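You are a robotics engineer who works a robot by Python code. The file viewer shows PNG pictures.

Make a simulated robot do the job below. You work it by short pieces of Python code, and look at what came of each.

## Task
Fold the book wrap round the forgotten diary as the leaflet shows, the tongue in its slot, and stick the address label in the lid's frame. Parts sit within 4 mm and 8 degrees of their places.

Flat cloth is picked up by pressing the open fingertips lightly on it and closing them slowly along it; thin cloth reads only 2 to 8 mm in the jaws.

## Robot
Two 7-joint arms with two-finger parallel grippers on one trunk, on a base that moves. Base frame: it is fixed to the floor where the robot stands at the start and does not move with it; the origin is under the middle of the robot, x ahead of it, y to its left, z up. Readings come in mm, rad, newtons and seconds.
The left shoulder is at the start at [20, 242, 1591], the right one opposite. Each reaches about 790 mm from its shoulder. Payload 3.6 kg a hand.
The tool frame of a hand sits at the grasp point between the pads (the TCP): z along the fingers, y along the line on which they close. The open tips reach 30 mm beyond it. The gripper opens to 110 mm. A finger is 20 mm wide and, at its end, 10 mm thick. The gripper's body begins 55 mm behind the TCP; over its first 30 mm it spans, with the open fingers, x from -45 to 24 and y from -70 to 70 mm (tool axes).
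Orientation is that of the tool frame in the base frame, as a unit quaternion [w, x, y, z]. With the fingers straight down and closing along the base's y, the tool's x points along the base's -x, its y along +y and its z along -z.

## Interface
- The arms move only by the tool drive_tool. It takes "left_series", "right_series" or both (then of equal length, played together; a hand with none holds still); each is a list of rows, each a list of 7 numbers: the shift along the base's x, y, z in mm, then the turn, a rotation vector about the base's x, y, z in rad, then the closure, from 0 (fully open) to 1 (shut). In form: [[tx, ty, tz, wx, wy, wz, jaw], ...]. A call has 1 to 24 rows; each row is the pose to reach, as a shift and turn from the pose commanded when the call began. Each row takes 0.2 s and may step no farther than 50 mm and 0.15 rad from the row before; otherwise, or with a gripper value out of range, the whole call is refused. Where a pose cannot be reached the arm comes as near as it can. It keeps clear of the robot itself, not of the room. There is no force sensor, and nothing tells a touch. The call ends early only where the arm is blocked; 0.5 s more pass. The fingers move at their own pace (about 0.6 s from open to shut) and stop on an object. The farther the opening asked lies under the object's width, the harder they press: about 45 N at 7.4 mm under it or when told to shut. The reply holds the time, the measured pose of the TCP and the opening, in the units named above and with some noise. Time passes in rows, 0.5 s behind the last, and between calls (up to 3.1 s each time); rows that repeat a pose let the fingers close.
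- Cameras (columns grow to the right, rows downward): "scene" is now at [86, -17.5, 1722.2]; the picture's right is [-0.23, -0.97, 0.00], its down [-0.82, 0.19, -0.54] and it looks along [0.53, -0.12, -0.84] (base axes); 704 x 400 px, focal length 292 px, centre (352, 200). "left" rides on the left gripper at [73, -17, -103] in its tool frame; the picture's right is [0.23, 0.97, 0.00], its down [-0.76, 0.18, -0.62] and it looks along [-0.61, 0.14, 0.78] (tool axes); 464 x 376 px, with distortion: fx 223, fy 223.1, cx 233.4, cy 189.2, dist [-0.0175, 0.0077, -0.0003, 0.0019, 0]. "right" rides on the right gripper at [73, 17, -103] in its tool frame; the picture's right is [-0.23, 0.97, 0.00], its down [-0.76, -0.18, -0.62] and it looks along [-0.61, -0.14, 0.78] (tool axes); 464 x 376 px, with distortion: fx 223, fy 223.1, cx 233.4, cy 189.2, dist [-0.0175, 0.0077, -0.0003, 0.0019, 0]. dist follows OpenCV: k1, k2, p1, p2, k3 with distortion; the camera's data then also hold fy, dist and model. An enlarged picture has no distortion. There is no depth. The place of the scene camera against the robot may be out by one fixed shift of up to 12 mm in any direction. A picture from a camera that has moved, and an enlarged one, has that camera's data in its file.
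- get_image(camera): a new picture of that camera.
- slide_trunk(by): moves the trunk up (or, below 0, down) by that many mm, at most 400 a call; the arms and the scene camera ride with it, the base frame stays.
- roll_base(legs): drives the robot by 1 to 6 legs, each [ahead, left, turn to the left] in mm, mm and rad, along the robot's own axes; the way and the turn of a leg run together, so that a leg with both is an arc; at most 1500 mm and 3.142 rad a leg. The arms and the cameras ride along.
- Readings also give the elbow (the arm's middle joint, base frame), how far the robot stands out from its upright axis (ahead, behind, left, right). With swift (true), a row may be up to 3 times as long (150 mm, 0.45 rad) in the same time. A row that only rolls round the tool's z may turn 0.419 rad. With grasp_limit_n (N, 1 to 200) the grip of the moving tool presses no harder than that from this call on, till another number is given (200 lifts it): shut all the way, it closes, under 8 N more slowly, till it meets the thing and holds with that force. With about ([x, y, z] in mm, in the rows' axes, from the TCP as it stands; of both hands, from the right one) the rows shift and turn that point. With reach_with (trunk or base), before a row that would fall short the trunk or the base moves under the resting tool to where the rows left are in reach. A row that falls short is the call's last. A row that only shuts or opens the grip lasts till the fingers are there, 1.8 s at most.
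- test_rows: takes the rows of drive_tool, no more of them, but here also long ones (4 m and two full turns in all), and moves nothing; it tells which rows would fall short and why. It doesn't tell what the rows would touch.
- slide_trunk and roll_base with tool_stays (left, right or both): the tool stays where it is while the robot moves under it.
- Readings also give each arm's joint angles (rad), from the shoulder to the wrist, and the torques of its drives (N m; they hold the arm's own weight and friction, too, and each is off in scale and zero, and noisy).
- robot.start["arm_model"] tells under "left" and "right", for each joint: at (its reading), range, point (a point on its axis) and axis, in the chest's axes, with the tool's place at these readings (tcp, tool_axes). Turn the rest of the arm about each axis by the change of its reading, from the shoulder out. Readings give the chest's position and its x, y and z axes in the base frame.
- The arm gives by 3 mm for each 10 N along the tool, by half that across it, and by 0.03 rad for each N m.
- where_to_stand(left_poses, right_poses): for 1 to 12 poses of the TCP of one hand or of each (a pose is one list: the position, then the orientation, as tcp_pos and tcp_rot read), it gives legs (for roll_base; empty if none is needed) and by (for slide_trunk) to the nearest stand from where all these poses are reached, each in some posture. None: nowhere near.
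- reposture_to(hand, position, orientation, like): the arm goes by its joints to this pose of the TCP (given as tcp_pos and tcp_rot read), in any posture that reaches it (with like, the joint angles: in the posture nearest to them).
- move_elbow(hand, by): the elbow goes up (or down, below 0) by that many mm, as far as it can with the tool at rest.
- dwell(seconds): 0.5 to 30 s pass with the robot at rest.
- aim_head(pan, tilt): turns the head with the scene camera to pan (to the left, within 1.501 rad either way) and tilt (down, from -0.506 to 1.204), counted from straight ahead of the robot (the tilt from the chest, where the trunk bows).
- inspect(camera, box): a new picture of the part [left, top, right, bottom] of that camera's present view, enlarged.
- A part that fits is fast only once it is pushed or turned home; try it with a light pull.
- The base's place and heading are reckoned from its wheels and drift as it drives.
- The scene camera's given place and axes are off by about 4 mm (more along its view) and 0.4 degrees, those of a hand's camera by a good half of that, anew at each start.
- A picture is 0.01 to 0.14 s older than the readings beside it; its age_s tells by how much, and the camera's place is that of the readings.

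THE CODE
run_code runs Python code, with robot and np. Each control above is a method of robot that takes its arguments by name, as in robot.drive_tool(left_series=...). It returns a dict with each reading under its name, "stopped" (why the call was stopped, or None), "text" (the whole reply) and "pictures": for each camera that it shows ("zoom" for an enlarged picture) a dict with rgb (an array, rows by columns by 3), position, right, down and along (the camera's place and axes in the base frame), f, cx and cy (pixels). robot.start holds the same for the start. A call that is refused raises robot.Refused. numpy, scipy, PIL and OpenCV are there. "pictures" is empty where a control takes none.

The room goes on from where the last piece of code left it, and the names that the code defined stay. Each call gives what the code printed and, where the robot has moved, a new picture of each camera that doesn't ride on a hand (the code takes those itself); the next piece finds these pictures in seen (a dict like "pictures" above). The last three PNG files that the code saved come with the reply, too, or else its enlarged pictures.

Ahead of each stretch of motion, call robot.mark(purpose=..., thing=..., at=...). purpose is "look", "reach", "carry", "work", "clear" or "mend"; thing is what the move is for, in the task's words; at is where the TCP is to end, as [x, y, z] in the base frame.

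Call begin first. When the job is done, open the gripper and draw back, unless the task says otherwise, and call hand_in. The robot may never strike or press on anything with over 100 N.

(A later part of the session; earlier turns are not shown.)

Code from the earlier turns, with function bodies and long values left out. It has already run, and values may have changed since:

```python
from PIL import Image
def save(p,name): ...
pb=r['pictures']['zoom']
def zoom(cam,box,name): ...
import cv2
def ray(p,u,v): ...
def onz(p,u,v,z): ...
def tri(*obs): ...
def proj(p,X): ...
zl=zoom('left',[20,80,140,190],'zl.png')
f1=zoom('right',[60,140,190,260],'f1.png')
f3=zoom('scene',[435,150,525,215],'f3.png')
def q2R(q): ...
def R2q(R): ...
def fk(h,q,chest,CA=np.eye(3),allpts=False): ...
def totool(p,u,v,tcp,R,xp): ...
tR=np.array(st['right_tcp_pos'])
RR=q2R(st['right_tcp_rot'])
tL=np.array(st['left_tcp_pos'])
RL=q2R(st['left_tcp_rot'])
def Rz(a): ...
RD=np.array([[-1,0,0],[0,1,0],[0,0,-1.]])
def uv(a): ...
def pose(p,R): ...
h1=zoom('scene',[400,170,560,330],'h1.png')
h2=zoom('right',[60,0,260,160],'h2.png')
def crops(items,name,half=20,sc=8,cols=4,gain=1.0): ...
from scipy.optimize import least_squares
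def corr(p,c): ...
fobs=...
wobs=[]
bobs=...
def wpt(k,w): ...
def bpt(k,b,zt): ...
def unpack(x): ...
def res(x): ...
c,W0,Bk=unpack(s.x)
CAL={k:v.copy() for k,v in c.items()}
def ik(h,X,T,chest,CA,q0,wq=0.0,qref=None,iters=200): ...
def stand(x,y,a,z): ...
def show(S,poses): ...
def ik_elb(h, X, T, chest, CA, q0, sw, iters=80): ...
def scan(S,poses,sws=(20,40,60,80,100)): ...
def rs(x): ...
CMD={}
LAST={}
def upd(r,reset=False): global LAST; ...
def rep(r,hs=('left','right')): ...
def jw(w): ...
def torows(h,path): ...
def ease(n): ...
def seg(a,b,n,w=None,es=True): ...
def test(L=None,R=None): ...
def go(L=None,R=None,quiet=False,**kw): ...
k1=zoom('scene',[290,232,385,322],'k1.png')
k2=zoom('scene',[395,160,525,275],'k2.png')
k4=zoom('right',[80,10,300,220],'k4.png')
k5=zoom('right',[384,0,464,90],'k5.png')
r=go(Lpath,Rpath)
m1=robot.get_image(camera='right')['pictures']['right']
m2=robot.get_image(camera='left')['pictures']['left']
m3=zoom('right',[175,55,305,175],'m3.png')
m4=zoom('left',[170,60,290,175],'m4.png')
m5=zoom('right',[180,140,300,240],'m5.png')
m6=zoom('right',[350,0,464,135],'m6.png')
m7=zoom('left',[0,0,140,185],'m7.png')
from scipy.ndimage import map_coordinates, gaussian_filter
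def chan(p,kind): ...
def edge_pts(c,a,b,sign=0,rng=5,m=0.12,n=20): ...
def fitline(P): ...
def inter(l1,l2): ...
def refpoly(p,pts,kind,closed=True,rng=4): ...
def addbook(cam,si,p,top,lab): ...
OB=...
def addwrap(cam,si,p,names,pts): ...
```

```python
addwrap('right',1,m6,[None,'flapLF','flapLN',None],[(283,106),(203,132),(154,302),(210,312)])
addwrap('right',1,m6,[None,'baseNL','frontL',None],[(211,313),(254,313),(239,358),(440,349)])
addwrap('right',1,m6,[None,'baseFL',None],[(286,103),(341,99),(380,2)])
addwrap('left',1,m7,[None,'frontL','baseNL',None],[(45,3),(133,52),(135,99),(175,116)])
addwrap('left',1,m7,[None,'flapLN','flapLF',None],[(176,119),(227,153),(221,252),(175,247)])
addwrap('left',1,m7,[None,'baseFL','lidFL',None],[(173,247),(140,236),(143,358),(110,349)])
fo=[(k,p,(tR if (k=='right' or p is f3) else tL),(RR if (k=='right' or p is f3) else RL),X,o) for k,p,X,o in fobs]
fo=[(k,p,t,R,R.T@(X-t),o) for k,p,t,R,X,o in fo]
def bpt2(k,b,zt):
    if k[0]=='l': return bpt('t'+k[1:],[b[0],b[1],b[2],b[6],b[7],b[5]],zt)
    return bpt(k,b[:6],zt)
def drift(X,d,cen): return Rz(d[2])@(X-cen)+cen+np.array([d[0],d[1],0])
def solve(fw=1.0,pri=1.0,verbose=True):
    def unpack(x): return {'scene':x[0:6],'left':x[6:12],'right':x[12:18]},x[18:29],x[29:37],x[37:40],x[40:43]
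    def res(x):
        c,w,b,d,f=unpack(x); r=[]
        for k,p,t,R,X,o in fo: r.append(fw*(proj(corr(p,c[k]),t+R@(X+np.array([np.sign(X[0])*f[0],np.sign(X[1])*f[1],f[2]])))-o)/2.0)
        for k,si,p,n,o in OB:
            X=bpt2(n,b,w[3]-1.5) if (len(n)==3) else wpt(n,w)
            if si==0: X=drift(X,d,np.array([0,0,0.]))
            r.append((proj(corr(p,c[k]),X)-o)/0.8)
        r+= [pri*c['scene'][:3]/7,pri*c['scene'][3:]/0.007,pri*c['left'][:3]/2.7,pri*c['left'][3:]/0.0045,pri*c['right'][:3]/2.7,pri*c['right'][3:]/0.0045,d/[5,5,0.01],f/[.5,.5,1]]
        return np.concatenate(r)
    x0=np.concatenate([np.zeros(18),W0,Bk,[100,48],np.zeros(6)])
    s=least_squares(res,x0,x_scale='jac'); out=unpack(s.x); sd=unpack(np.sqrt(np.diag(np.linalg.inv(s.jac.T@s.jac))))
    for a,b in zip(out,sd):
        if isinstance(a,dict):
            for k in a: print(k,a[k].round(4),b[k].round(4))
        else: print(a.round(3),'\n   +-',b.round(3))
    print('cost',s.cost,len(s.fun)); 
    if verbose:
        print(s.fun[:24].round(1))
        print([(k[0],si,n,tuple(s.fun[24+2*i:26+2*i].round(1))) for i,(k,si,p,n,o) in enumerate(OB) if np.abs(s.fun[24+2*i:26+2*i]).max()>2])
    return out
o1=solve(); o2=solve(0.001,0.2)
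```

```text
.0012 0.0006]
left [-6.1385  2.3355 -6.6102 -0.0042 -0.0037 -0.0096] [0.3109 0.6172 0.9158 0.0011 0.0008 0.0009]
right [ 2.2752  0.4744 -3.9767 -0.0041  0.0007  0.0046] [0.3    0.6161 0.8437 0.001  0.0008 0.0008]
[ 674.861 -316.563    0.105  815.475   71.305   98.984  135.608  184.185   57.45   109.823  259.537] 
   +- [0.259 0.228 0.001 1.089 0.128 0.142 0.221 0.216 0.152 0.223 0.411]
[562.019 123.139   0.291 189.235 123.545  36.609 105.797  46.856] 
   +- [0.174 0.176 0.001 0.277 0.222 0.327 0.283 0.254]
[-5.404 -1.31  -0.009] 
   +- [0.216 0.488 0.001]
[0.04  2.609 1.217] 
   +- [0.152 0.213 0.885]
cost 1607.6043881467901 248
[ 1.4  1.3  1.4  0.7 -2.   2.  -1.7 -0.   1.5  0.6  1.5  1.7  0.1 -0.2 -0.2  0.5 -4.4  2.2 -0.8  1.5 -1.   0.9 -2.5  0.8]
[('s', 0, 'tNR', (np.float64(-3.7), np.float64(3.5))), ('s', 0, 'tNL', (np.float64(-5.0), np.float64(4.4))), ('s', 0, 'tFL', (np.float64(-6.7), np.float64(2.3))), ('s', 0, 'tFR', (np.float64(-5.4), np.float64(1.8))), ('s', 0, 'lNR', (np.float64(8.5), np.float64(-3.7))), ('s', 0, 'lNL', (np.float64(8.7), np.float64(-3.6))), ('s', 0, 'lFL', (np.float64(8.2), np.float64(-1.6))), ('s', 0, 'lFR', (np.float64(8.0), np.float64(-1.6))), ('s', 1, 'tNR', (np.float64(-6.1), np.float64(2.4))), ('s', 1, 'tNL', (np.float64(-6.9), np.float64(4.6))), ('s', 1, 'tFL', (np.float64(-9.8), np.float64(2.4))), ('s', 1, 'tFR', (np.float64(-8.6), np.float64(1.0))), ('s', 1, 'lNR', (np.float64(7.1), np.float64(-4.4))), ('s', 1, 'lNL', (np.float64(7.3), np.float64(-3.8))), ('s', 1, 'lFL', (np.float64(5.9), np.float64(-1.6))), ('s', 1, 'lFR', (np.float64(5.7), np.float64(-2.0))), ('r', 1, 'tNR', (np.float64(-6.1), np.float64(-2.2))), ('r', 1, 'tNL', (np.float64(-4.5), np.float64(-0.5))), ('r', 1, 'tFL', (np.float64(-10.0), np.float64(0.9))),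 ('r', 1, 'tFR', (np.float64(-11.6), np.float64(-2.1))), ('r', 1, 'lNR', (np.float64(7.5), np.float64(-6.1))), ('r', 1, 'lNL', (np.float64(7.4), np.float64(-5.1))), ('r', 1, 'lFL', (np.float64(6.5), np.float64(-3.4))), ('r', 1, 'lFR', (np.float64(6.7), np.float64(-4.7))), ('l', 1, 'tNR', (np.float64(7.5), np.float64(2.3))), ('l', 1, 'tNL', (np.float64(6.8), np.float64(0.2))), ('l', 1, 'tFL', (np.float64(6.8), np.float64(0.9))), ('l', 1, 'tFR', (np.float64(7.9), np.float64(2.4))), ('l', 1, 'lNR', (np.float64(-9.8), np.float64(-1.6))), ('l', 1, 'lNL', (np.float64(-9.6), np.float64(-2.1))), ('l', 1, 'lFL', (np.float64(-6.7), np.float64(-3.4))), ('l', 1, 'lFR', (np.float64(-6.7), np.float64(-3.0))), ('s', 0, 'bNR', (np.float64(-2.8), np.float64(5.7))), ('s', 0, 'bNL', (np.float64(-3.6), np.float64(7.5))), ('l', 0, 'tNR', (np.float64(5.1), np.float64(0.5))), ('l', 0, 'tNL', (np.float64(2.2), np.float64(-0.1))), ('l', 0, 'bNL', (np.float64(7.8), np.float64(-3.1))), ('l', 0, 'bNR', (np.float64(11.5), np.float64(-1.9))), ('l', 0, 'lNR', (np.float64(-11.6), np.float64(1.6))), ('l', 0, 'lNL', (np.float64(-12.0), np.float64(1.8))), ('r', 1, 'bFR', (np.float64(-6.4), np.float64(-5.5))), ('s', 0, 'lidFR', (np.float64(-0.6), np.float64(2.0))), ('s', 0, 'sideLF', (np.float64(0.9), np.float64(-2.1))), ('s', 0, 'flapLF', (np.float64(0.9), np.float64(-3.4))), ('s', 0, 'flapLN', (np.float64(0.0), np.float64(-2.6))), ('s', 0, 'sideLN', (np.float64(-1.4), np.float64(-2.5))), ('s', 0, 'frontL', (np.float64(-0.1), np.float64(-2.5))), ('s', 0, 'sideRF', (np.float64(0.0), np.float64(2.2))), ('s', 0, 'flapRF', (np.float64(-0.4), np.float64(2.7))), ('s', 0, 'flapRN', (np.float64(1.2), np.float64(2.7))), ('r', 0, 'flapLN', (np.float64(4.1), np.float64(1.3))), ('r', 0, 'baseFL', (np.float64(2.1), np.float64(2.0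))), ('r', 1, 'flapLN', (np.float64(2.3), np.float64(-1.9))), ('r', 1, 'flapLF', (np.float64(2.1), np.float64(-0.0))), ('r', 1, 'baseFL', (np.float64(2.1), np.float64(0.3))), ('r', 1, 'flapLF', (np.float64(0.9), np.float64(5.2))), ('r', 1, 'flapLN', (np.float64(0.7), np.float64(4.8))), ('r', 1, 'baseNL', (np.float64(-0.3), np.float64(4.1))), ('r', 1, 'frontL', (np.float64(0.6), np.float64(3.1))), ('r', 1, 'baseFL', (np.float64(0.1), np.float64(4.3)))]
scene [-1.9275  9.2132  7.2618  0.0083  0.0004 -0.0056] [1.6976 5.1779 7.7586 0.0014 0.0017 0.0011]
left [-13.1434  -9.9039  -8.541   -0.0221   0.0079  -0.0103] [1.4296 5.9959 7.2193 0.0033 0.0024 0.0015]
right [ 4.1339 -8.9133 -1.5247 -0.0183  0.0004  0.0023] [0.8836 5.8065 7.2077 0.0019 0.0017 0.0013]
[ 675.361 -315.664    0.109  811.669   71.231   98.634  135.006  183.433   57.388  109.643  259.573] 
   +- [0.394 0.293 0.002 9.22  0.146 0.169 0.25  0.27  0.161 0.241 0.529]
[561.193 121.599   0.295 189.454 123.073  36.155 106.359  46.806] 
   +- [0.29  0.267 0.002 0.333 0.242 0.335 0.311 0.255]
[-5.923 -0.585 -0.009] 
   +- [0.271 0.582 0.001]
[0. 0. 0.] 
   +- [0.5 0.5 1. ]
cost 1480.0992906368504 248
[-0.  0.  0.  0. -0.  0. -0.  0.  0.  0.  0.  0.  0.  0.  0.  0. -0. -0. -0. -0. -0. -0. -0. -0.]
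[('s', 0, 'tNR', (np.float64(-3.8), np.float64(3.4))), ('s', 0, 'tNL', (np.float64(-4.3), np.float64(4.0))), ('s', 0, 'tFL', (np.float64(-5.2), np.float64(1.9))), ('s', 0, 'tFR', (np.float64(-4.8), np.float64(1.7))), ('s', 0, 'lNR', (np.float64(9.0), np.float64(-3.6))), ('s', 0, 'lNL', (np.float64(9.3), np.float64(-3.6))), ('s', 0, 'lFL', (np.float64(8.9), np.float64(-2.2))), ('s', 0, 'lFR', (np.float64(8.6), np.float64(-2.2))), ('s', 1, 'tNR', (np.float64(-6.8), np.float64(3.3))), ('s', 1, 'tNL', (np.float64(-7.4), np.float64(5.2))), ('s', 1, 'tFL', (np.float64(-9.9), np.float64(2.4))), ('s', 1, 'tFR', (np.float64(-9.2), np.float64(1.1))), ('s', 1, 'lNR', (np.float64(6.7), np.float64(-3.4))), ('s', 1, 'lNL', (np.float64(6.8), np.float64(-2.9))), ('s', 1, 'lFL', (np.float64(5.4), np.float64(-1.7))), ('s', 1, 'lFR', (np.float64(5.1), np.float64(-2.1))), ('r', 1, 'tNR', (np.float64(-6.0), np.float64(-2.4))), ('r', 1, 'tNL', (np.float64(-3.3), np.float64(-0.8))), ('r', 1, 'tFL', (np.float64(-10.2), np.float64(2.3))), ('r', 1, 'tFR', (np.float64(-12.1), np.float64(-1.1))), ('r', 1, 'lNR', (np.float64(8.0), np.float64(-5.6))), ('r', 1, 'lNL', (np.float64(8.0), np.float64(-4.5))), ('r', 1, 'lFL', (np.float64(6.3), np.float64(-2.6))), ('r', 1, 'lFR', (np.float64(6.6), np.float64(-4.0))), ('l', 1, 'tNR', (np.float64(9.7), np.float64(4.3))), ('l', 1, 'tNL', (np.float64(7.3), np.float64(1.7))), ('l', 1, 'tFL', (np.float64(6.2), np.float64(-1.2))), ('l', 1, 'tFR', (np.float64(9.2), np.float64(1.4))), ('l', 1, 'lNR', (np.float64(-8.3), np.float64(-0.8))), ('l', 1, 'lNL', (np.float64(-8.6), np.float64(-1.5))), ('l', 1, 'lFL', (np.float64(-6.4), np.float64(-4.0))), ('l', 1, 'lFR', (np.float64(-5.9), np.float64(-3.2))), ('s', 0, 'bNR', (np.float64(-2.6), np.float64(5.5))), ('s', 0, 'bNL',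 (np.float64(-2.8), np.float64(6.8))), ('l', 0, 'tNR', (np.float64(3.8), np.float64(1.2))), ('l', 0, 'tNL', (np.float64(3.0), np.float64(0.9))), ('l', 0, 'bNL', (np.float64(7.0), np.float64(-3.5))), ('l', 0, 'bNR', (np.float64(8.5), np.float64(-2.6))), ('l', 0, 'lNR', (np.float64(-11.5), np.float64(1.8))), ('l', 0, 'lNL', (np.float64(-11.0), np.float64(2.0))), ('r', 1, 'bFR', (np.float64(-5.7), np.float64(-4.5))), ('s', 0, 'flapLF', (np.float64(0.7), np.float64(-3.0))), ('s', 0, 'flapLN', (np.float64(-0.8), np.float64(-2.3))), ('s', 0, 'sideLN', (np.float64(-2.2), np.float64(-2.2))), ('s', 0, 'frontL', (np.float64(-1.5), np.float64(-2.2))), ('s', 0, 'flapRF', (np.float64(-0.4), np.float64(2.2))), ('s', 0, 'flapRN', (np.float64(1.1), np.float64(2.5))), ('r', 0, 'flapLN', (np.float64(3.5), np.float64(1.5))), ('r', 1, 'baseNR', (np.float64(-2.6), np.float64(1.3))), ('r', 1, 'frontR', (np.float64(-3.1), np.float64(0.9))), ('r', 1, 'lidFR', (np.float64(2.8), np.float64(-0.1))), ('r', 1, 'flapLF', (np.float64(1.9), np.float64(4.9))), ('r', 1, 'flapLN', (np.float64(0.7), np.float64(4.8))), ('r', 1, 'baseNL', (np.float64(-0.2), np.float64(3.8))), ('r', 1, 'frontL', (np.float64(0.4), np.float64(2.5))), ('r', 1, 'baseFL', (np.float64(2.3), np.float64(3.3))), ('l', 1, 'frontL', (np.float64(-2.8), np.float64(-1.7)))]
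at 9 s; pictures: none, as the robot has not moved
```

```python
def bpt2(k,b,zt):
    if k[0]=='l':
        c=np.array([b[0],b[1],0])+b[8]*uv(b[2])+b[9]*uv(b[2]+np.pi/2)
        return bpt('t'+k[1:],[c[0],c[1],b[2],b[6],b[7],b[5]+0.3],zt)
    return bpt(k,b[:6],zt)
def solve(fw=1.0,pri=1.0,verbose=True):
    def unpack(x): return {'scene':x[0:6],'left':x[6:12],'right':x[12:18]},x[18:29],x[29:39],x[39:42],x[42:45]
    def res(x):
        c,w,b,d,f=unpack(x); r=[]
        for k,p,t,R,X,o in fo: r.append(fw*(proj(corr(p,c[k]),t+R@(X+np.array([np.sign(X[0])*f[0],np.sign(X[1])*f[1],f[2]])))-o)/2.0)
        for k,si,p,n,o in OB:
            X=bpt2(n,b,w[3]-1.5) if (len(n)==3) else wpt(n,w)
            if si==0: X=drift(X,d,np.array([0,0,0.]))
            r.append((proj(corr(p,c[k]),X)-o)/0.8)
        r+= [pri*c['scene'][:3]/7,pri*c['scene'][3:]/0.007,pri*c['left'][:3]/2.7,pri*c['left'][3:]/0.0045,pri*c['right'][:3]/2.7,pri*c['right'][3:]/0.0045,d/[5,5,0.01],f/[.5,.5,1]]
        return np.concatenate(r)
    x0=np.concatenate([np.zeros(18),W0,Bk,[100,48,0,0],np.zeros(6)])
    s=least_squares(res,x0,x_scale='jac'); out=unpack(s.x); sd=unpack(np.sqrt(np.diag(np.linalg.inv(s.jac.T@s.jac))))
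    for a,b in zip(out,sd):
        if isinstance(a,dict):
            for k in a: print(k,a[k].round(4),b[k].round(4))
        else: print(a.round(3),'\n   +-',b.round(3))
    print('cost',s.cost,len(s.fun)); 
    if verbose:
        print(s.fun[:24].round(1))
        print(' '.join('%s%d:%s(%.1f,%.1f)'%(k[0],si,n,*s.fun[24+2*i:26+2*i]) for i,(k,si,p,n,o) in enumerate(OB) if np.abs(s.fun[24+2*i:26+2*i]).max()>2))
    return out
o1=solve(); o2=solve(0.001,0.2)
```

```text
scene [-12.7351   4.773    2.6455   0.0058   0.01    -0.004 ] [1.1784 1.0266 0.886  0.001  0.0012 0.0006]
left [-6.3007  2.9741 -6.1761 -0.0017 -0.001  -0.0105] [0.3094 0.6165 0.9172 0.0011 0.0008 0.0009]
right [ 2.4167  0.2915 -1.8779 -0.0034  0.      0.0016] [0.2952 0.6138 0.844  0.001  0.0008 0.0008]
[ 675.629 -317.022    0.107  812.811   71.327   99.401  136.037  184.772   57.454  109.921  259.893] 
   +- [0.26  0.23  0.001 1.093 0.129 0.142 0.222 0.218 0.152 0.223 0.41 ]
[562.45  120.379   0.29  188.233 122.895  38.76  106.352  46.787  -0.275   8.168] 
   +- [0.181 0.187 0.001 0.28  0.222 0.332 0.288 0.253 0.176 0.168]
[-4.974  0.016 -0.01 ] 
   +- [0.216 0.49  0.001]
[-0.033  2.105  1.05 ] 
   +- [0.151 0.213 0.885]
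cost 430.68363070783056 248
[ 0.7  1.   0.9  0.7 -0.9  2.1 -0.8  0.5  0.2  0.2  0.3  1.2  0.5 -0.8 -0.  -0.1 -2.5  1.7 -0.1  1.3 -0.3  0.8 -1.6  0.3]
s1:tFL(-2.5,0.7) s1:tFR(-2.7,-0.1) r1:tNR(-1.0,-2.7) r1:tFL(-2.4,-0.5) r1:tFR(-3.9,-2.5) r1:lNR(-0.2,-2.3) s0:bNR(1.2,3.7) s0:bNL(2.2,4.2) l0:tNL(-4.9,1.8) l0:bNL(3.3,-2.4) l0:bNR(8.8,-2.5) l0:lNR(-2.2,0.0) l0:lNL(-2.1,0.5) r1:bFR(-12.1,-5.8) s0:flapLF(0.9,-2.8) s0:flapLN(0.2,-2.2) s0:sideLN(-1.1,-2.3) s0:frontL(-0.1,-2.2) s0:sideRF(0.3,2.3) s0:flapRF(-0.2,2.8) s0:flapRN(1.2,2.5) r0:flapLN(6.3,1.4) r0:baseFL(3.4,2.1) r1:frontL(1.8,-2.6) r1:baseNL(2.6,-2.3) r1:flapLN(3.3,-2.7) r1:flapLF(3.1,-0.7) r1:baseFL(2.8,-0.4) r1:lidFL(2.5,0.6) r1:lidFR(2.0,0.7) s1:frontL(0.8,-2.1) s1:frontR(-1.1,-2.2) s1:baseNR(-0.1,-2.0) s1:flapRF(-2.2,-0.9) r1:flapLF(2.4,3.9) r1:flapLN(2.2,3.9) r1:baseNL(1.7,3.3) r1:frontL(2.5,2.4) r1:baseFL(2.4,2.8)
scene [-9.7519  8.117   9.3735  0.0056  0.0076 -0.0035] [1.7059 5.1793 7.7592 0.0014 0.0017 0.0011]
left [-10.5579  -0.8327  -3.0704  -0.0021   0.0057  -0.0083] [1.4326 6.0029 7.2234 0.0033 0.0024 0.0015]
right [  2.601  -11.3595   1.9318  -0.018    0.0003   0.004 ] [0.8773 5.8071 7.2079 0.0019 0.0017 0.0013]
[ 675.007 -316.347    0.107  806.917   71.241   99.092  135.651  184.22    57.359  109.742  259.509] 
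   +- [0.394 0.296 0.002 9.221 0.146 0.171 0.252 0.273 0.161 0.241 0.527]
[562.352 119.743   0.289 188.058 122.642  38.223 106.589  46.752  -0.022   8.068] 
   +- [0.289 0.27  0.002 0.336 0.242 0.341 0.312 0.255 0.179 0.17 ]
[-4.995 -0.344 -0.01 ] 
   +- [0.272 0.582 0.001]
[0. 0. 0.] 
   +- [0.5 0.5 1. ]
cost 355.4064058773555 248
[ 0.  0.  0.  0. -0.  0. -0.  0.  0.  0.  0.  0.  0.  0.  0.  0.  0. -0.  0. -0.  0. -0. -0. -0.]
s1:tFL(-2.5,1.0) s1:tFR(-2.7,0.3) r1:tNR(-1.2,-3.1) r1:tNL(1.0,-2.1) r1:tFL(-2.7,1.3) r1:tFR(-4.0,-1.1) r1:lNR(-0.1,-2.3) r1:lFL(-2.2,-0.3) l1:tNR(2.5,2.2) l1:tFR(2.2,-0.1) s0:bNR(1.3,3.5) s0:bNL(2.3,3.8) l0:tNL(-4.1,2.0) l0:bNL(2.9,-2.0) l0:bNR(7.1,-2.3) l0:lNR(-2.4,0.2) r1:tFR(-0.9,2.7) r1:bFR(-10.9,-5.0) s0:flapLF(0.9,-2.6) s0:flapRF(-0.3,2.4) s0:flapRN(1.1,2.3) r0:flapLN(5.8,1.4) r0:baseFL(2.3,0.0) r1:baseNR(-2.3,0.8) r1:frontR(-2.8,0.3) r1:frontL(0.9,-2.4) r1:flapLN(3.2,-2.4) r1:flapLF(2.9,-0.4) r1:baseFL(2.6,-0.0) r1:lidFL(2.5,-0.5) r1:lidFR(2.7,-0.4) r1:flapLF(3.5,3.9) r1:flapLN(2.0,3.7) r1:baseNL(1.4,2.8) r1:baseFL(4.3,2.3)
at 9 s; pictures: none, as the robot has not moved
```

```python
def vkey(p): return tuple(np.round(p['position'],1))
def solve(fw=1.0,pri=1.0,vn=1.0,verbose=True):
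    keys=sorted({vkey(o[2]) for o in OB}); nv=len(keys)
    def unpack(x): return {'scene':x[0:6],'left':x[6:12],'right':x[12:18]},x[18:29],x[29:40],x[40:43],x[43:46],x[46:].reshape(nv,6)
    def res(x):
        c,w,b,d,f,v=unpack(x); r=[]; cache={}
        def cam(k,p,usev=True):
            kk=(id(p),usev)
            if kk not in cache: cache[kk]=corr(p,c[k]+(v[keys.index(vkey(p))] if usev else 0))
            return cache[kk]
        for k,p,t,R,X,o in fo: r.append(fw*(proj(cam(k,p,k=='scene'),t+R@(X+np.array([np.sign(X[0])*f[0],np.sign(X[1])*f[1],f[2]])))-o)/2.0)
        for k,si,p,n,o in OB:
            X=bpt2(n,b,w[3]-1.5+b[10]) if (len(n)==3) else wpt(n,w)
            if si==0: X=drift(X,d,np.array([0,0,0.]))
            r.append((proj(cam(k,p),X)-o)/0.8)
        r+= [pri*c['scene'][:3]/7,pri*c['scene'][3:]/0.007,pri*c['left'][:3]/2.7,pri*c['left'][3:]/0.0045,pri*c['right'][:3]/2.7,pri*c['right'][3:]/0.0045,d/[5,5,0.01],f/[.5,.5,1],(v/np.array([.5,.5,.5,.002,.002,.002])/vn).ravel()]
        return np.concatenate(r)
    x0=np.concatenate([np.zeros(18),W0,Bk,[100,48,0,0,0],np.zeros(6+6*nv)])
    s=least_squares(res,x0,x_scale='jac'); out=unpack(s.x); sd=unpack(np.sqrt(np.diag(np.linalg.inv(s.jac.T@s.jac))))
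    for a,b in list(zip(out,sd))[:-1]:
        if isinstance(a,dict):
            for k in a: print(k,a[k].round(4),b[k].round(4))
        else: print(a.round(3),'\n   +-',b.round(3))
    for k,v in zip(keys,out[-1]): print(np.array(k),v.round(4))
    print('cost',s.cost,len(s.fun)); 
    if verbose:
        print(s.fun[:24].round(1))
        print(' '.join('%s%d:%s(%.1f,%.1f)'%(k[0],si,n,*s.fun[24+2*i:26+2*i]) for i,(k,si,p,n,o) in enumerate(OB) if np.abs(s.fun[24+2*i:26+2*i]).max()>2))
    return out
o1=solve(); o2=solve(1,1,5)
```

```text
scene [-9.0586 -0.3415  2.3001 -0.0013  0.0048 -0.0024] [1.4632 1.249  1.0256 0.0019 0.002  0.0017]
left [-6.299   3.0308 -2.8806  0.0003 -0.0003 -0.0061] [0.4136 0.6828 0.9759 0.0023 0.002  0.0018]
right [ 2.2498  1.5646  1.8137  0.004   0.0005 -0.    ] [0.388  0.645  0.9261 0.0018 0.0019 0.0015]
[ 677.17  -320.183    0.105  801.44    71.911  100.175  137.059  186.612   57.888  111.026  261.632] 
   +- [0.764 0.791 0.002 1.633 0.169 0.223 0.322 0.387 0.178 0.283 0.571]
[561.923 120.634   0.283 188.18  123.555  32.555 106.586  46.813   0.128   8.266  15.008] 
   +- [0.615 0.613 0.002 0.375 0.282 0.419 0.317 0.262 0.182 0.172 0.722]
[-4.345 -0.474 -0.005] 
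   +- [0.88  1.189 0.002]
[-0.26  0.78  0.46] 
   +- [0.15  0.244 0.888]
[  86.   -17.5 1722.2] [-0.156   0.0071 -0.2063 -0.0003 -0.0002 -0.0003]
[ 261.2  104.6 1722.1] [ 0.1098 -0.0089  0.2181  0.0002  0.0005  0.0001]
[ 274.9  362.3 1247. ] [-0.0039  0.0976  0.0262 -0.0006  0.0006 -0.0012]
[ 337.4 -378.4 1245. ] [ 0.0448  0.0511 -0.1111 -0.0002  0.0006  0.0003]
[ 377.7   46.6 1312.3] [-0.1096 -0.2858  0.0297  0.0014 -0.0004 -0.    ]
[ 550.9 -225.  1245.5] [-0.0156 -0.2578  0.0215  0.0014 -0.0009  0.0008]
[ 755.5  156.6 1311.7] [-0.2996  0.0416 -0.3288  0.0001 -0.0006 -0.0014]
cost 30.94439906395471 290
[ 0.6 -0.1  0.7 -0.  -0.3  0.8 -0.2 -0.4  0.  -0.4  0.2  0.8 -0.  -0.3 -0.4  0.5 -0.2  0.2 -0.1  0.   0.1 -0.1 -0.4  0. ]

scene [-8.8539 -0.298   1.8129 -0.0008  0.0026 -0.0012] [2.5212 2.3573 2.1106 0.0051 0.0051 0.0051]
left [-6.0898  2.853  -2.4785 -0.0012 -0.0016 -0.0043] [0.663  0.8147 1.0838 0.0038 0.0036 0.0027]
right [2.2448 1.0347 2.6891 0.0008 0.0009 0.0004] [0.6235 0.7794 1.0482 0.0036 0.0035 0.0026]
[ 677.136 -320.913    0.104  799.606   72.084  100.414  137.393  187.059   58.029  111.286  262.2  ] 
   +- [2.169 2.058 0.004 2.8   0.267 0.35  0.496 0.64  0.244 0.421 0.989]
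[561.754 120.924   0.283 188.656 123.843  32.668 106.844  46.92    0.12    8.301  15.044] 
   +- [1.656 1.735 0.004 0.67  0.458 0.463 0.448 0.295 0.187 0.177 0.978]
[-3.183 -0.392 -0.004] 
   +- [1.983 2.49  0.004]
[-0.3    0.502  0.28 ] 
   +- [0.153 0.295 0.895]
[  86.   -17.5 1722.2] [-0.8797 -0.2331 -0.0942 -0.0009  0.0024 -0.0015]
[ 261.2  104.6 1722.1] [-0.2495  0.1952  0.3254 -0.0007  0.0029 -0.0009]
[ 274.9  362.3 1247. ] [ 0.3164  0.2918 -0.3042  0.0014  0.0037 -0.0037]
[ 337.4 -378.4 1245. ] [-0.2095  0.3902 -0.3504  0.0027 -0.0003  0.0001]
[ 377.7   46.6 1312.3] [ 0.0439 -1.5238 -0.2504  0.0017  0.0007 -0.0015]
[ 550.9 -225.  1245.5] [-0.4128 -0.7758 -0.4674  0.0039 -0.0016  0.0008]
[ 755.5  156.6 1311.7] [-0.5106 -0.5082 -1.486   0.002  -0.0015 -0.002 ]
cost 25.603456969489134 290
[ 0.1 -0.1  0.3  0.  -0.1  0.6 -0.1 -0.5 -0.1 -0.7  0.2  0.4 -0.1 -0.1 -0.3  0.6  0.4  0.1 -0.3  0.  -0.  -0.  -0.1 -0. ]
at 9 s; pictures: none, as the robot has not moved
```

```python
c,W1,Bk1,D01,ff,vv=o1; CAL={k:v.copy() for k,v in c.items()}
def cc(p,cam): return corr(p,CAL[cam])
def to1(p,cam):
    q=cc(p,cam); Ri=Rz(-D01[2]); q['position']=Ri@(q['position']-np.array([D01[0],D01[1],0]))
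    for k in ('right','down','along'): q[k]=Ri@q[k]
    return q
n1=zoom('scene',[525,240,585,285],'n1.png')
n2=zoom('left',[390,130,460,190],'n2.png')
n3=zoom('right',[10,135,80,195],'n3.png')
crops([(h1,362,95),(h2,205,344),(k2,692,355),(f1,303,20),(f3,379,353)],'c1.png',half=20,sc=6,cols=5)
```

```text
at 9 s; pictures: n2.png, n3.png, c1.png
```

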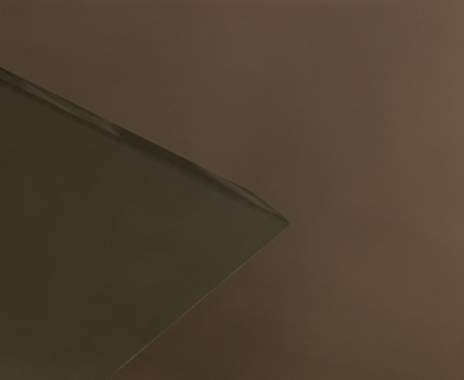

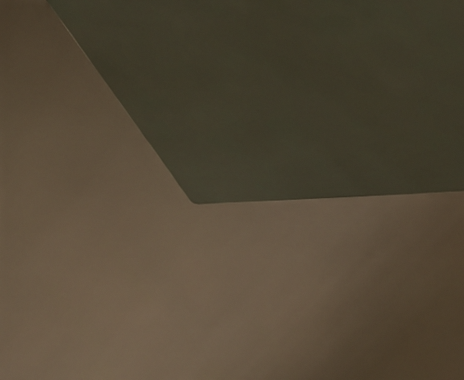

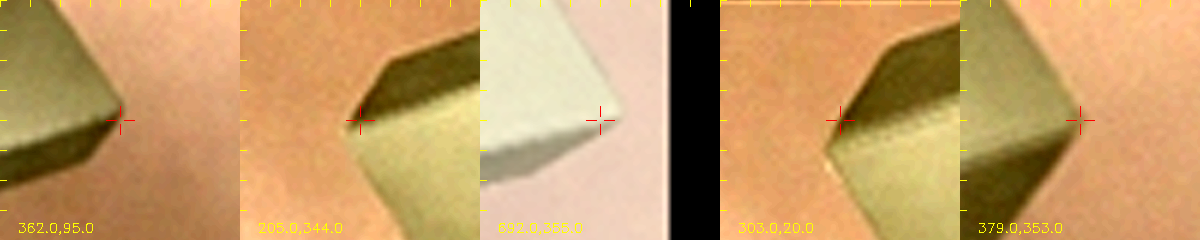

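```python
print(tri((to1(h1,'scene'),363,93),(to1(f1,'right'),300,25),(cc(k2,'scene'),696,354),(to1(f3,'scene'),380,352)))
print(tri((cc(n2,'left'),291,224),(cc(n3,'right'),192,205)))
print(r['time'])
```

```text
(array([ 532.33608698, -617.29183071,  797.55071687]), [0.4, 0.1, 1.0, 0.6])
(array([398.07846671, 668.34213903, 801.95556356]), [1.9, 1.9])
9.2
at 9 s; pictures: none, as the robot has not moved
```

```python
robot.mark(purpose='reach',thing='diary',at=[562,121,849])
r=robot.slide_trunk(by=-300); upd(r,True); rep(r)
a1=robot.get_image(camera='right')['pictures']['right']; a2=robot.get_image(camera='left')['pictures']['left']
Image.fromarray(np.hstack([a2['rgb'],a1['rgb']])).save('c1.png')
```

```text
t 13.5 stopped None base [178.1, 115.1, 0.114] chest [197.9, 115.6, 1290.6] out [612.0, 327.0, 303.0, 306.0]
  left [443.4  84.5 909.9] dev [0. 0. 0.] rot dev [0. 0. 0.] w 80.0 elb [436.8, 372.4, 1097.6] 
      q [0.974, 0.059, -1.609, 1.806, 1.583, -2.025, 2.578] tq [10.43, -3.09, 5.73, 2.76, 0.0, 0.04, -0.12]
  right [680.6 151.7 911.1] dev [0. 0. 0.] rot dev [0. 0. 0.] w 80.2 elb [498.2, -70.3, 1113.4] 
      q [0.991, 0.002, -1.047, 1.037, 1.407, -1.965, -1.824] tq [14.88, -3.1, 4.31, 3.98, -0.15, 0.05, -0.03]
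at 13 s; pictures: scene, c1.png
```

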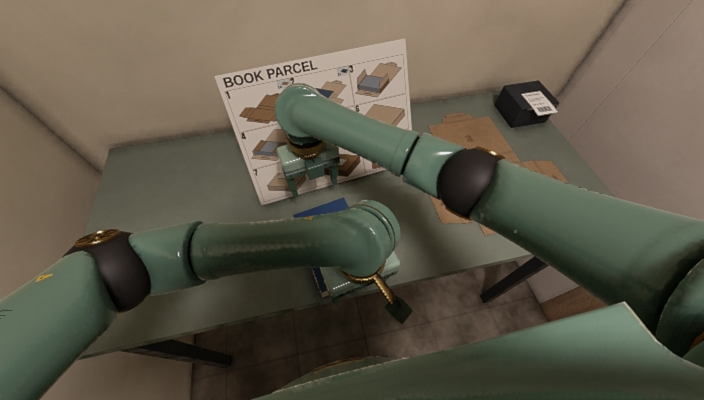

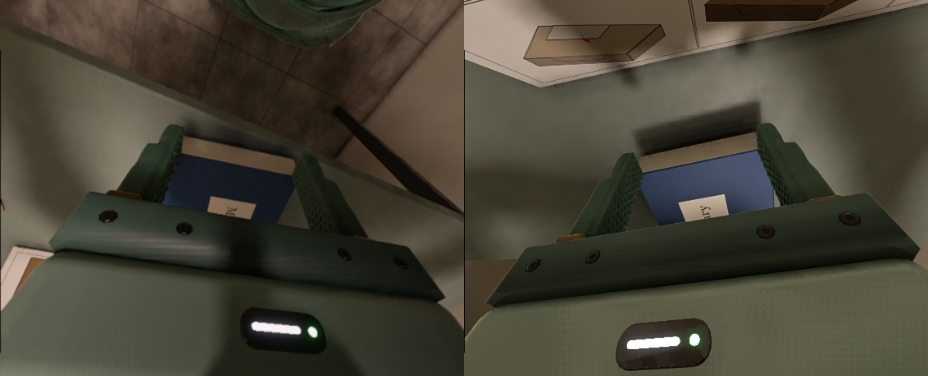

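```python
print(r['chest axes'],r['head pan, tilt'])
a3=zoom('right',[150,105,320,235],'a3.png'); a4=zoom('left',[155,105,325,235],'a4.png')
def overlay(p,lines,name=None,sc=2,pts=()):
    im=cv2.resize(p['rgb'],None,fx=sc,fy=sc,interpolation=cv2.INTER_CUBIC)
    im=(255*(im/255.)**0.75).astype(np.uint8)
    for ln in lines:
        u=np.array([proj(p,X) for X in ln]); u=((u+0.5)*sc-0.5)
        cv2.polylines(im,[np.round(u*16).astype(np.int32)],False,(255,255,0),1,cv2.LINE_AA,4)
    for X in pts:
        u=(proj(p,X)+0.5)*sc-0.5; cv2.circle(im,tuple(np.round(u).astype(int)),3,(255,0,0),1)
    if name: Image.fromarray(im).save(name)
    return im
def booklines(b,z):
    g=lambda k: bpt2(k,b,z)
    return [[g(k) for k in ('tNR','tNL','tFL','tFR','tNR')],[g(k) for k in ('tNR','bNR','bNL','tNL')],[g(k) for k in ('tFR','bFR','bFL','tFL')],[g(k) for k in ('lNR','lNL','lFL','lFR','lNR')]]
zb0=W1[3]-1.5+Bk1[10]
Image.fromarray(np.hstack([overlay(cc(a4,'left'),booklines(Bk1,zb0)),overlay(cc(a3,'right'),booklines(Bk1,zb0))])).save('c1.png')
a5=zoom('scene',[210,35,420,130],'a5.png')
```

```text
[[0.9913, 0.1111, -0.0709], [-0.1114, 0.9938, 0.0], [0.0705, 0.0079, 0.9975]] [-0.229, 0.998]
at 13 s; pictures: a4.png, c1.png, a5.png
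```

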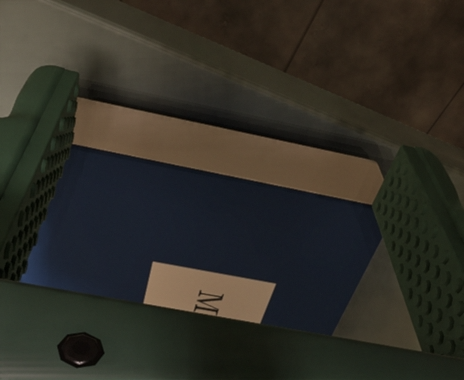

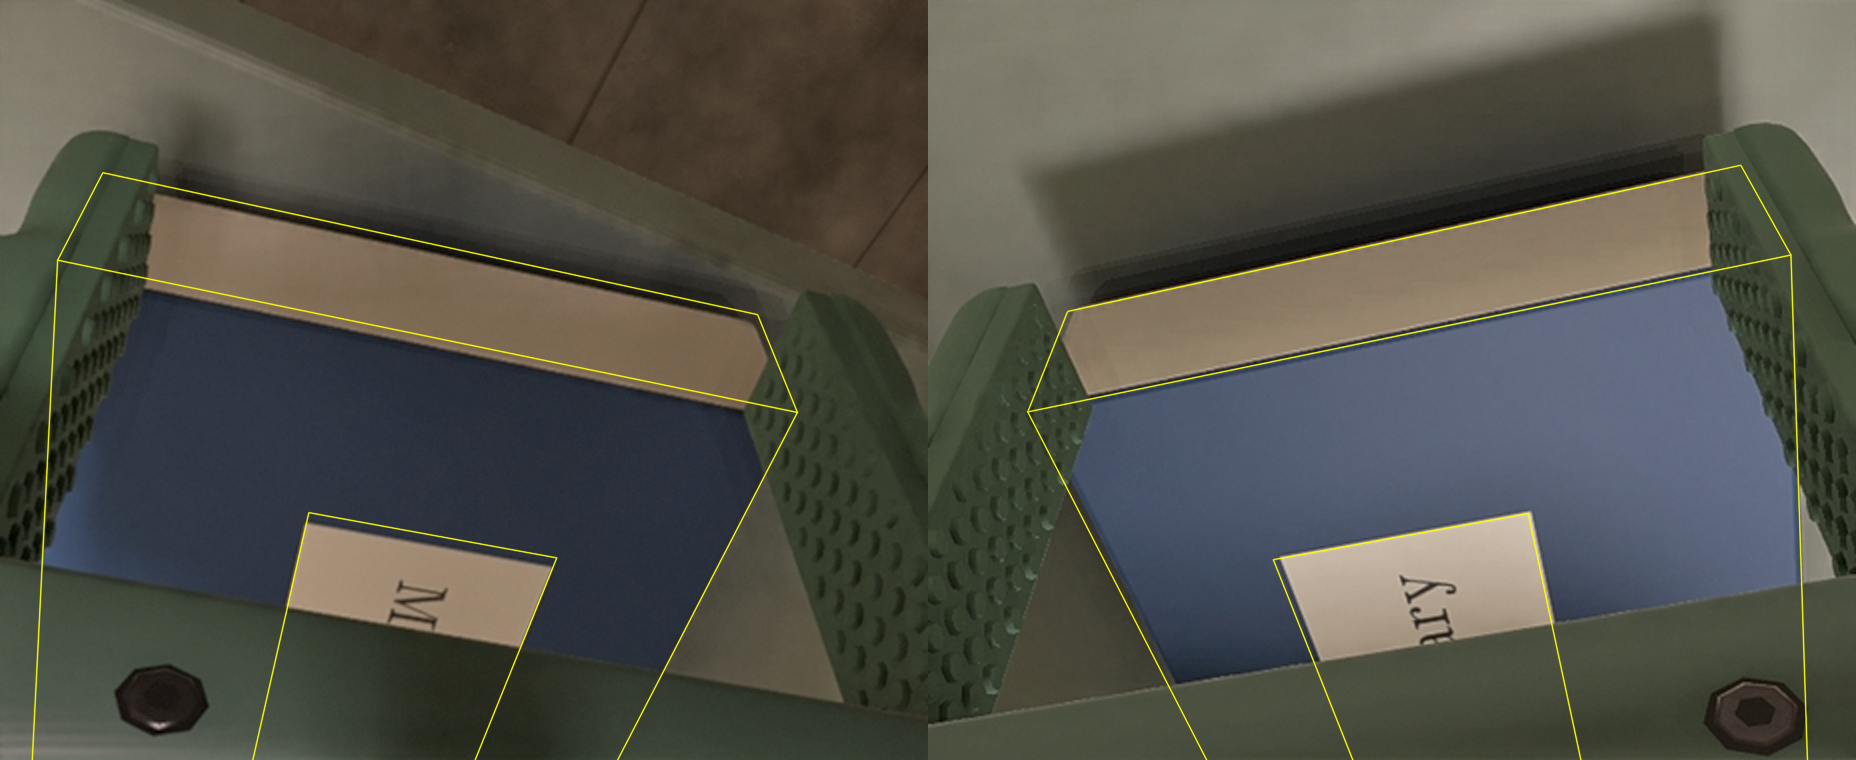

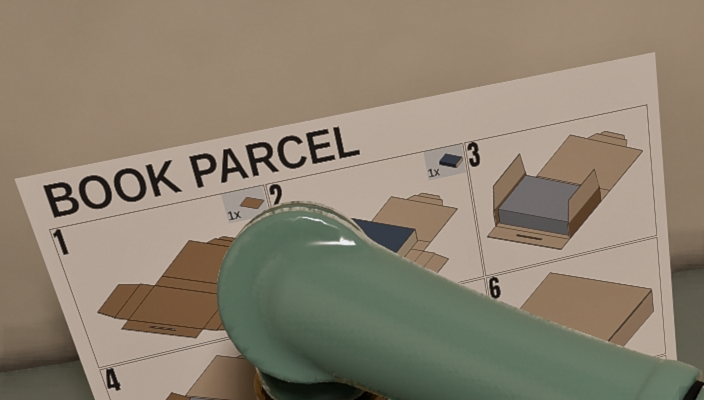

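```python
ab=0.283; BC=np.array([562.3,120.6,850.0])
def bim(c,a,half,w=80): return (np.array(c)-half*uv(a),Rz(a)@RD,jw(w)),(np.array(c)+half*uv(a),Rz(a+np.pi)@RD,jw(w))
l1,r1=bim(BC,ab,112); l2,r2=bim(BC,ab,100.5)
Lp=seg(CMD['left'],l1,5)+seg(l1,l2,4); Rp=seg(CMD['right'],r1,5)+seg(r1,r2,4)
test(Lp,Rp)
r=go(Lp,Rp)
print('gap',(np.array(r['right_tcp_pos'])-r['left_tcp_pos'])@uv(ab))
def both(name='c1.png',zoomed=False):
    global pl_,pr_
    if zoomed:
        pl_=robot.inspect(camera='left',box=zoomed)['pictures']['zoom']; pr_=robot.inspect(camera='right',box=zoomed)['pictures']['zoom']
    else:
        pl_=robot.get_image(camera='left')['pictures']['left']; pr_=robot.get_image(camera='right')['pictures']['right']
    im=np.hstack([pl_['rgb'],pr_['rgb']]); im=(255*(im/255.)**0.8).astype(np.uint8)
    Image.fromarray(cv2.resize(im,None,fx=1.5,fy=1.5,interpolation=cv2.INTER_CUBIC)).save(name)
both()
```

```text
every row is in reach
t 15.5 stopped None base [178.1, 115.1, 0.114] chest [198.0, 115.7, 1290.5] out [593.0, 327.0, 304.0, 305.0]
  left [460.8  91.2 849. ] dev [-5.  -1.3 -1. ] rot dev [-0.005  0.005 -0.004] w 80.1 elb [415.5, 375.0, 1070.2] 
      q [0.873, 0.073, -1.609, 1.63, 1.395, -1.855, 2.344] tq [16.87, -0.43, 7.9, -0.21, -3.02, -1.64, -0.01]
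  right [662.9 149.8 849.3] dev [ 4.1  1.1 -0.7] rot dev [-0.002 -0.002 -0.004] w 80.2 elb [480.3, -68.9, 1089.6] 
      q [0.904, -0.003, -1.094, 0.976, 1.267, -1.777, -1.923] tq [8.58, -3.75, 2.17, 4.33, 1.73, -0.95, 0.14]
gap 210.42419729655307
at 16 s; pictures: scene, c1.png
```

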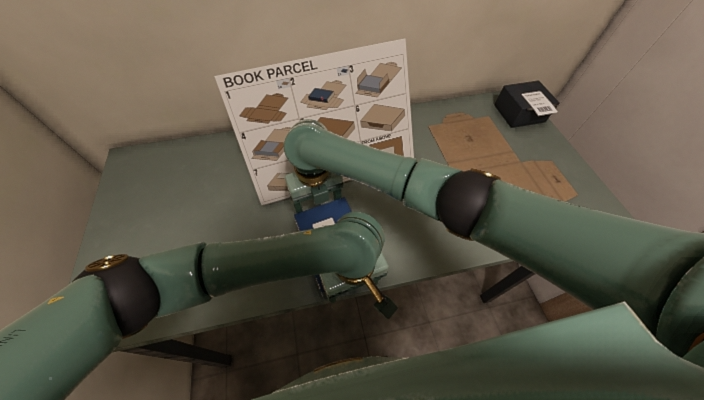

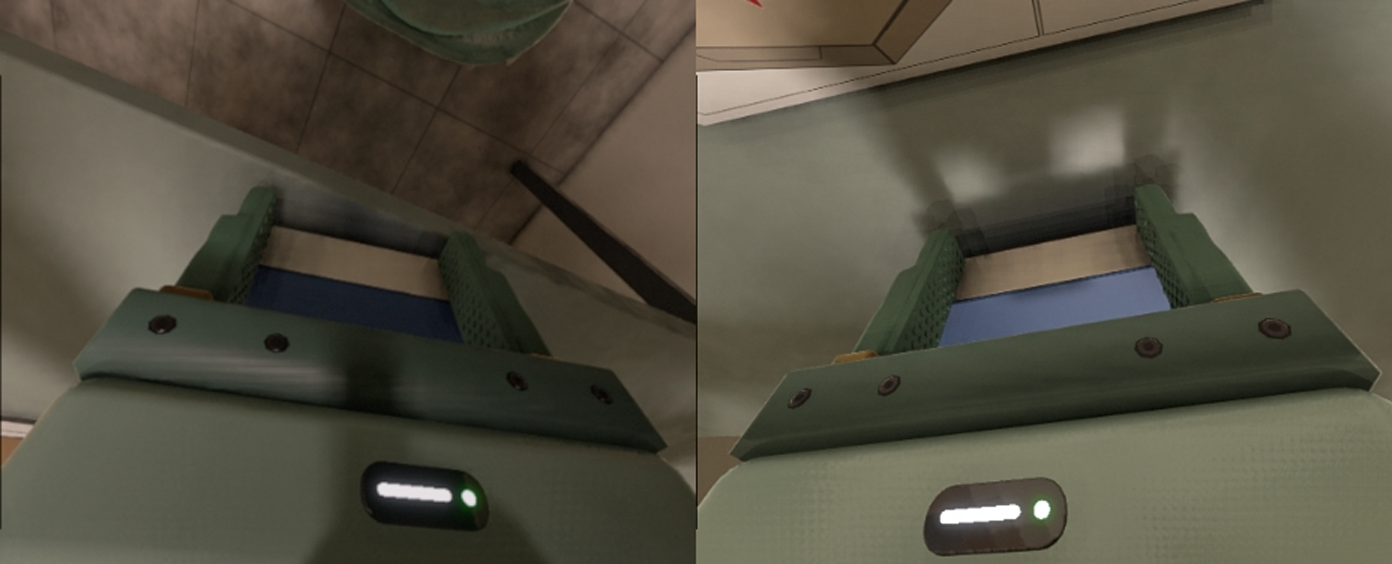

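```python
robot.mark(purpose='carry',thing='diary',at=[677,-320,836])
pl0,pr0=pl_,pr_
BC2=BC+[0,0,35]
l3,r3=bim(BC2,ab,100.5)
r=go(seg(CMD['left'],l3,4),seg(CMD['right'],r3,4))
print('gap',(np.array(r['right_tcp_pos'])-r['left_tcp_pos'])@uv(ab))
both()
```

```text
t 16.8 stopped None base [178.2, 115.1, 0.114] chest [199.2, 114.3, 1290.2] out [591.0, 327.0, 305.0, 308.0]
  left [460.8  90.8 881.3] dev [-5.  -1.7 -3.7] rot dev [-0.007  0.007 -0.004] w 80.1 elb [428.2, 377.9, 1082.4] 
      q [0.934, 0.079, -1.597, 1.716, 1.497, -1.937, 2.435] tq [18.12, 0.19, 8.9, -0.14, -3.21, -2.18, -0.12]
  right [663.5 148.4 884. ] dev [ 4.7 -0.3 -1. ] rot dev [-0.001 -0.01  -0.004] w 80.3 elb [487.0, -81.1, 1092.8] 
      q [0.922, 0.035, -1.073, 1.112, 1.342, -1.916, -1.81] tq [9.36, -4.12, 2.35, 4.83, 2.11, -0.69, 0.04]
gap 210.72109295831575
at 17 s; pictures: scene, c1.png
```

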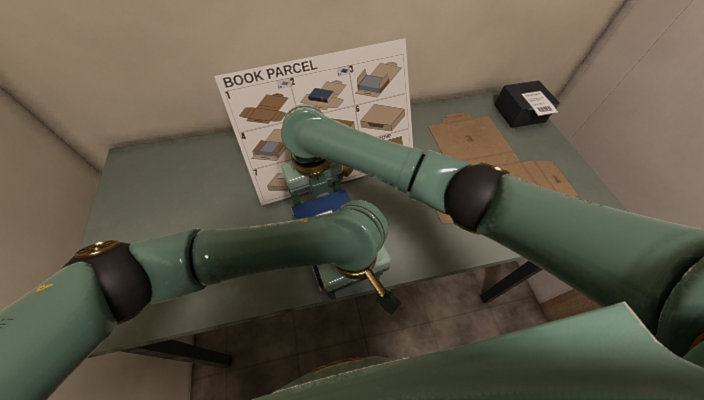

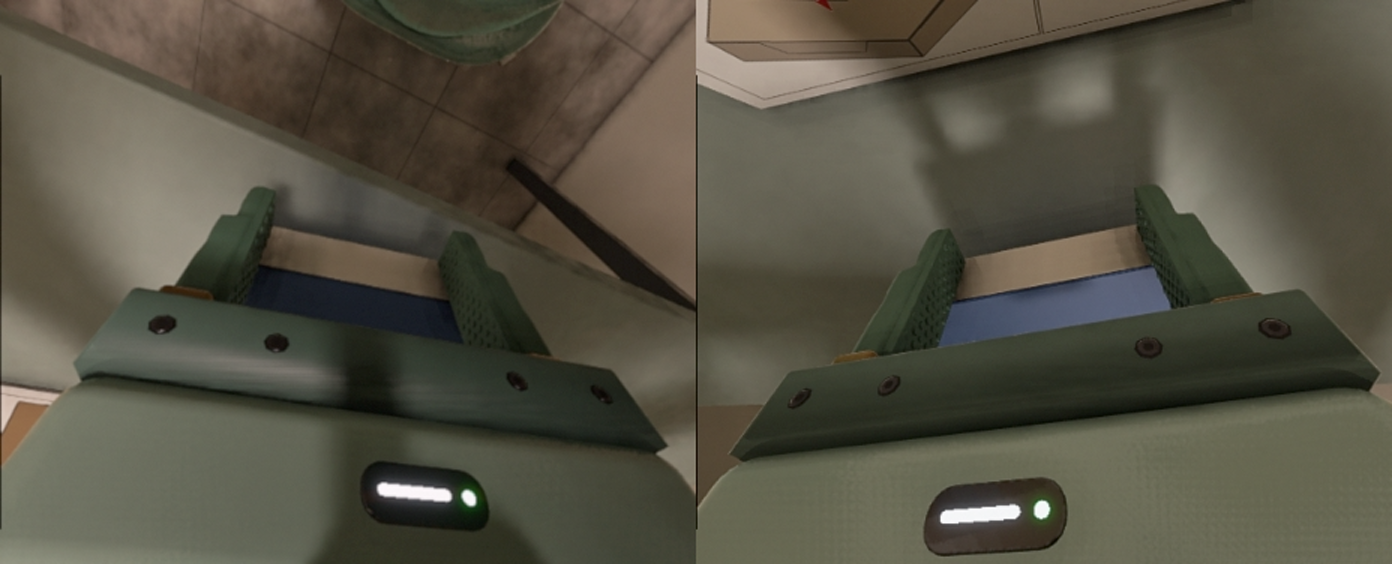

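```python
m5c=cc(m5,'right')
for uvp in [(92,290),(350,265),(113,310),(328,280),(82,140),(353,120)]:
    o,d=ray(m5c,*uvp); t=((np.array([178,115])-o[:2])@d[:2])/(d[:2]@d[:2]); X=o+t*d; print(uvp,X.round(),np.linalg.norm(X[:2]-[178,115]).round())
rel=np.array([677-300,-320+215]); tgt=np.array([178.2,115.1])+Rz(0.114)[:2,:2]@rel; print(tgt)
a1_=0.105-np.pi/2+0.114
Lp=[];Rp=[]
for t in ease(22):
    l,r_=bim(np.array([*(BC2[:2]+(tgt-BC2[:2])*t),BC2[2]+10*t]),ab+(a1_-ab)*t,100.0); Lp.append(l);Rp.append(r_)
test(Lp,Rp)
```

```text
(92, 290) [193. 229. 765.] 115.0
(350, 265) [215.  -8. 744.] 129.0
(113, 310) [187. 208. 783.] 93.0
(328, 280) [205.  12. 754.] 107.0
(82, 140) [206. 261. 549.] 148.0
(353, 120) [235. -38. 531.] 163.0
[564.69699575  53.66652152]
every row is in reach
at 17 s; pictures: scene
```

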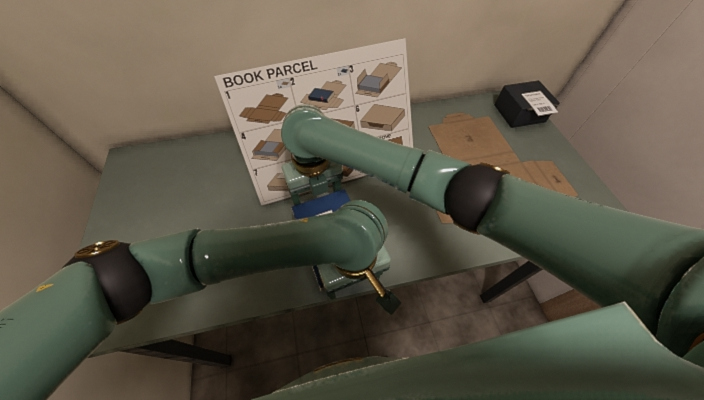

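```python
r=go(Lp,Rp)
print('gap',(np.array(r['right_tcp_pos'])-r['left_tcp_pos'])@uv(a1_))
both()
```

```text
t 21.7 stopped None base [178.2, 115.1, 0.114] chest [199.0, 114.0, 1290.7] out [454.0, 327.0, 336.0, 488.0]
  left [542.8 155.7 890.6] dev [-0.2  4.4 -4.4] rot dev [ 0.006  0.001 -0.006] w 80.1 elb [441.8, 422.4, 1116.1] 
      q [1.047, 0.218, -1.536, 1.621, 1.562, -1.829, 0.518] tq [15.22, -9.84, 9.33, 4.59, 0.05, 2.23, 0.17]
  right [588.9 -49.6 891.5] dev [ 2.5 -5.7 -3.5] rot dev [-0.012 -0.003 -0.004] w 80.5 elb [408.8, -276.0, 1072.3] 
      q [0.6, 0.648, -0.894, 1.854, 1.504, -2.079, -0.091] tq [10.31, -5.1, 3.67, 8.11, 2.37, 2.44, 0.0]
gap 210.41184043477958
at 22 s; pictures: scene, c1.png
```

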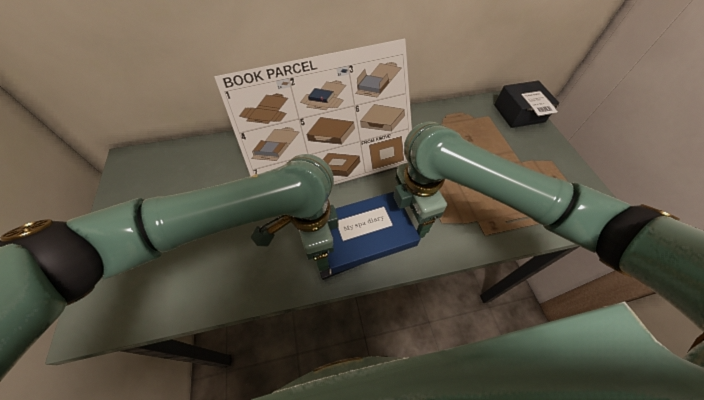

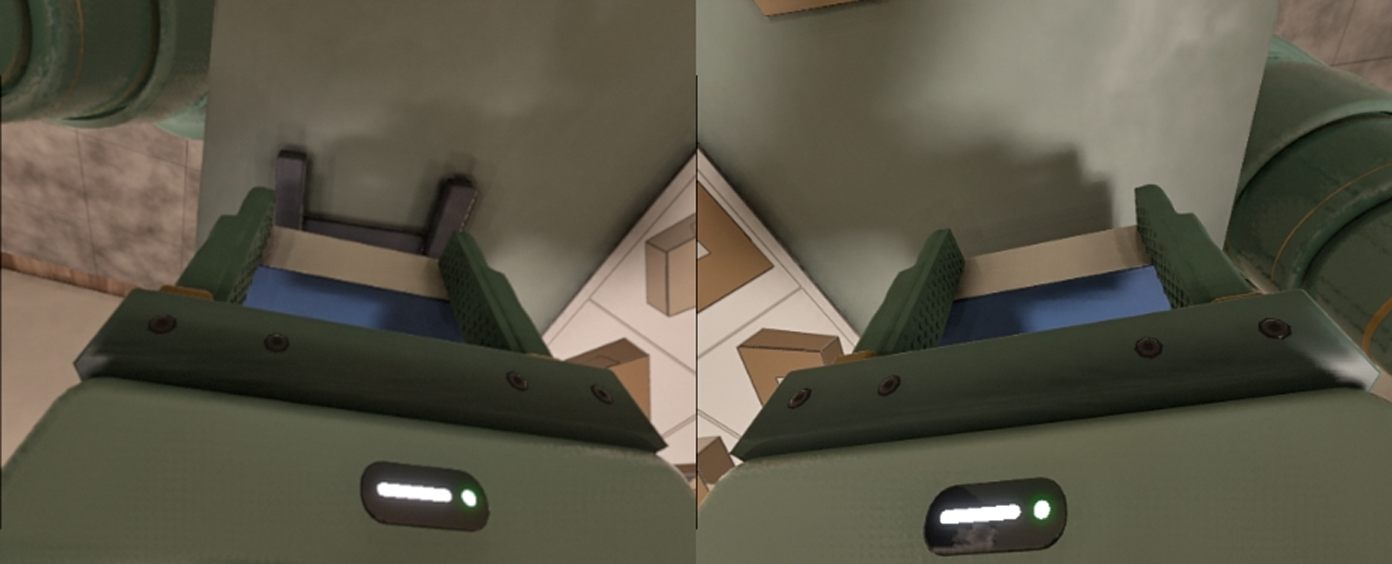

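```python
def ride(r0,r1):
    # carry commanded poses along with the base
    b0,b1=r0['robot x, y, heading'],r1['robot x, y, heading']; Rb=Rz(b1[2]-b0[2])
    for h in ('left','right'):
        dev=np.array(r0[h+'_tcp_pos'])-CMD[h][0]; dR=q2R(r0[h+'_tcp_rot'])@CMD[h][1].T
        CMD[h][0]=np.array(r1[h+'_tcp_pos'])-Rb@dev; CMD[h][1]=Rb@CMD[h][1]
r0=LAST
r=robot.roll_base(legs=[[103,-336,-0.114]]); ride(r0,r); upd(r); rep(r)
both()
```

```text
t 34.6 stopped None base [295.7, -224.0, 0.001] chest [322.8, -221.5, 1291.3] out [453.0, 311.0, 336.0, 489.0]
  left [ 670.2 -219.   890.4] dev [ 0.3  4.4 -4.4] rot dev [ 0.007  0.005 -0.004] w 80.2 elb [599.9, 59.8, 1115.6] 
      q [1.047, 0.218, -1.536, 1.62, 1.562, -1.827, 0.517] tq [15.31, -9.27, 9.38, 4.91, -0.07, 2.4, 0.2]
  right [ 692.4 -427.3  891.4] dev [ 1.8 -5.9 -3.5] rot dev [-0.013 -0.002 -0.006] w 80.5 elb [490.9, -633.8, 1072.0] 
      q [0.6, 0.648, -0.895, 1.852, 1.504, -2.079, -0.089] tq [10.03, -4.73, 3.89, 8.6, 2.38, 2.54, -0.08]
at 35 s; pictures: scene, c1.png
```

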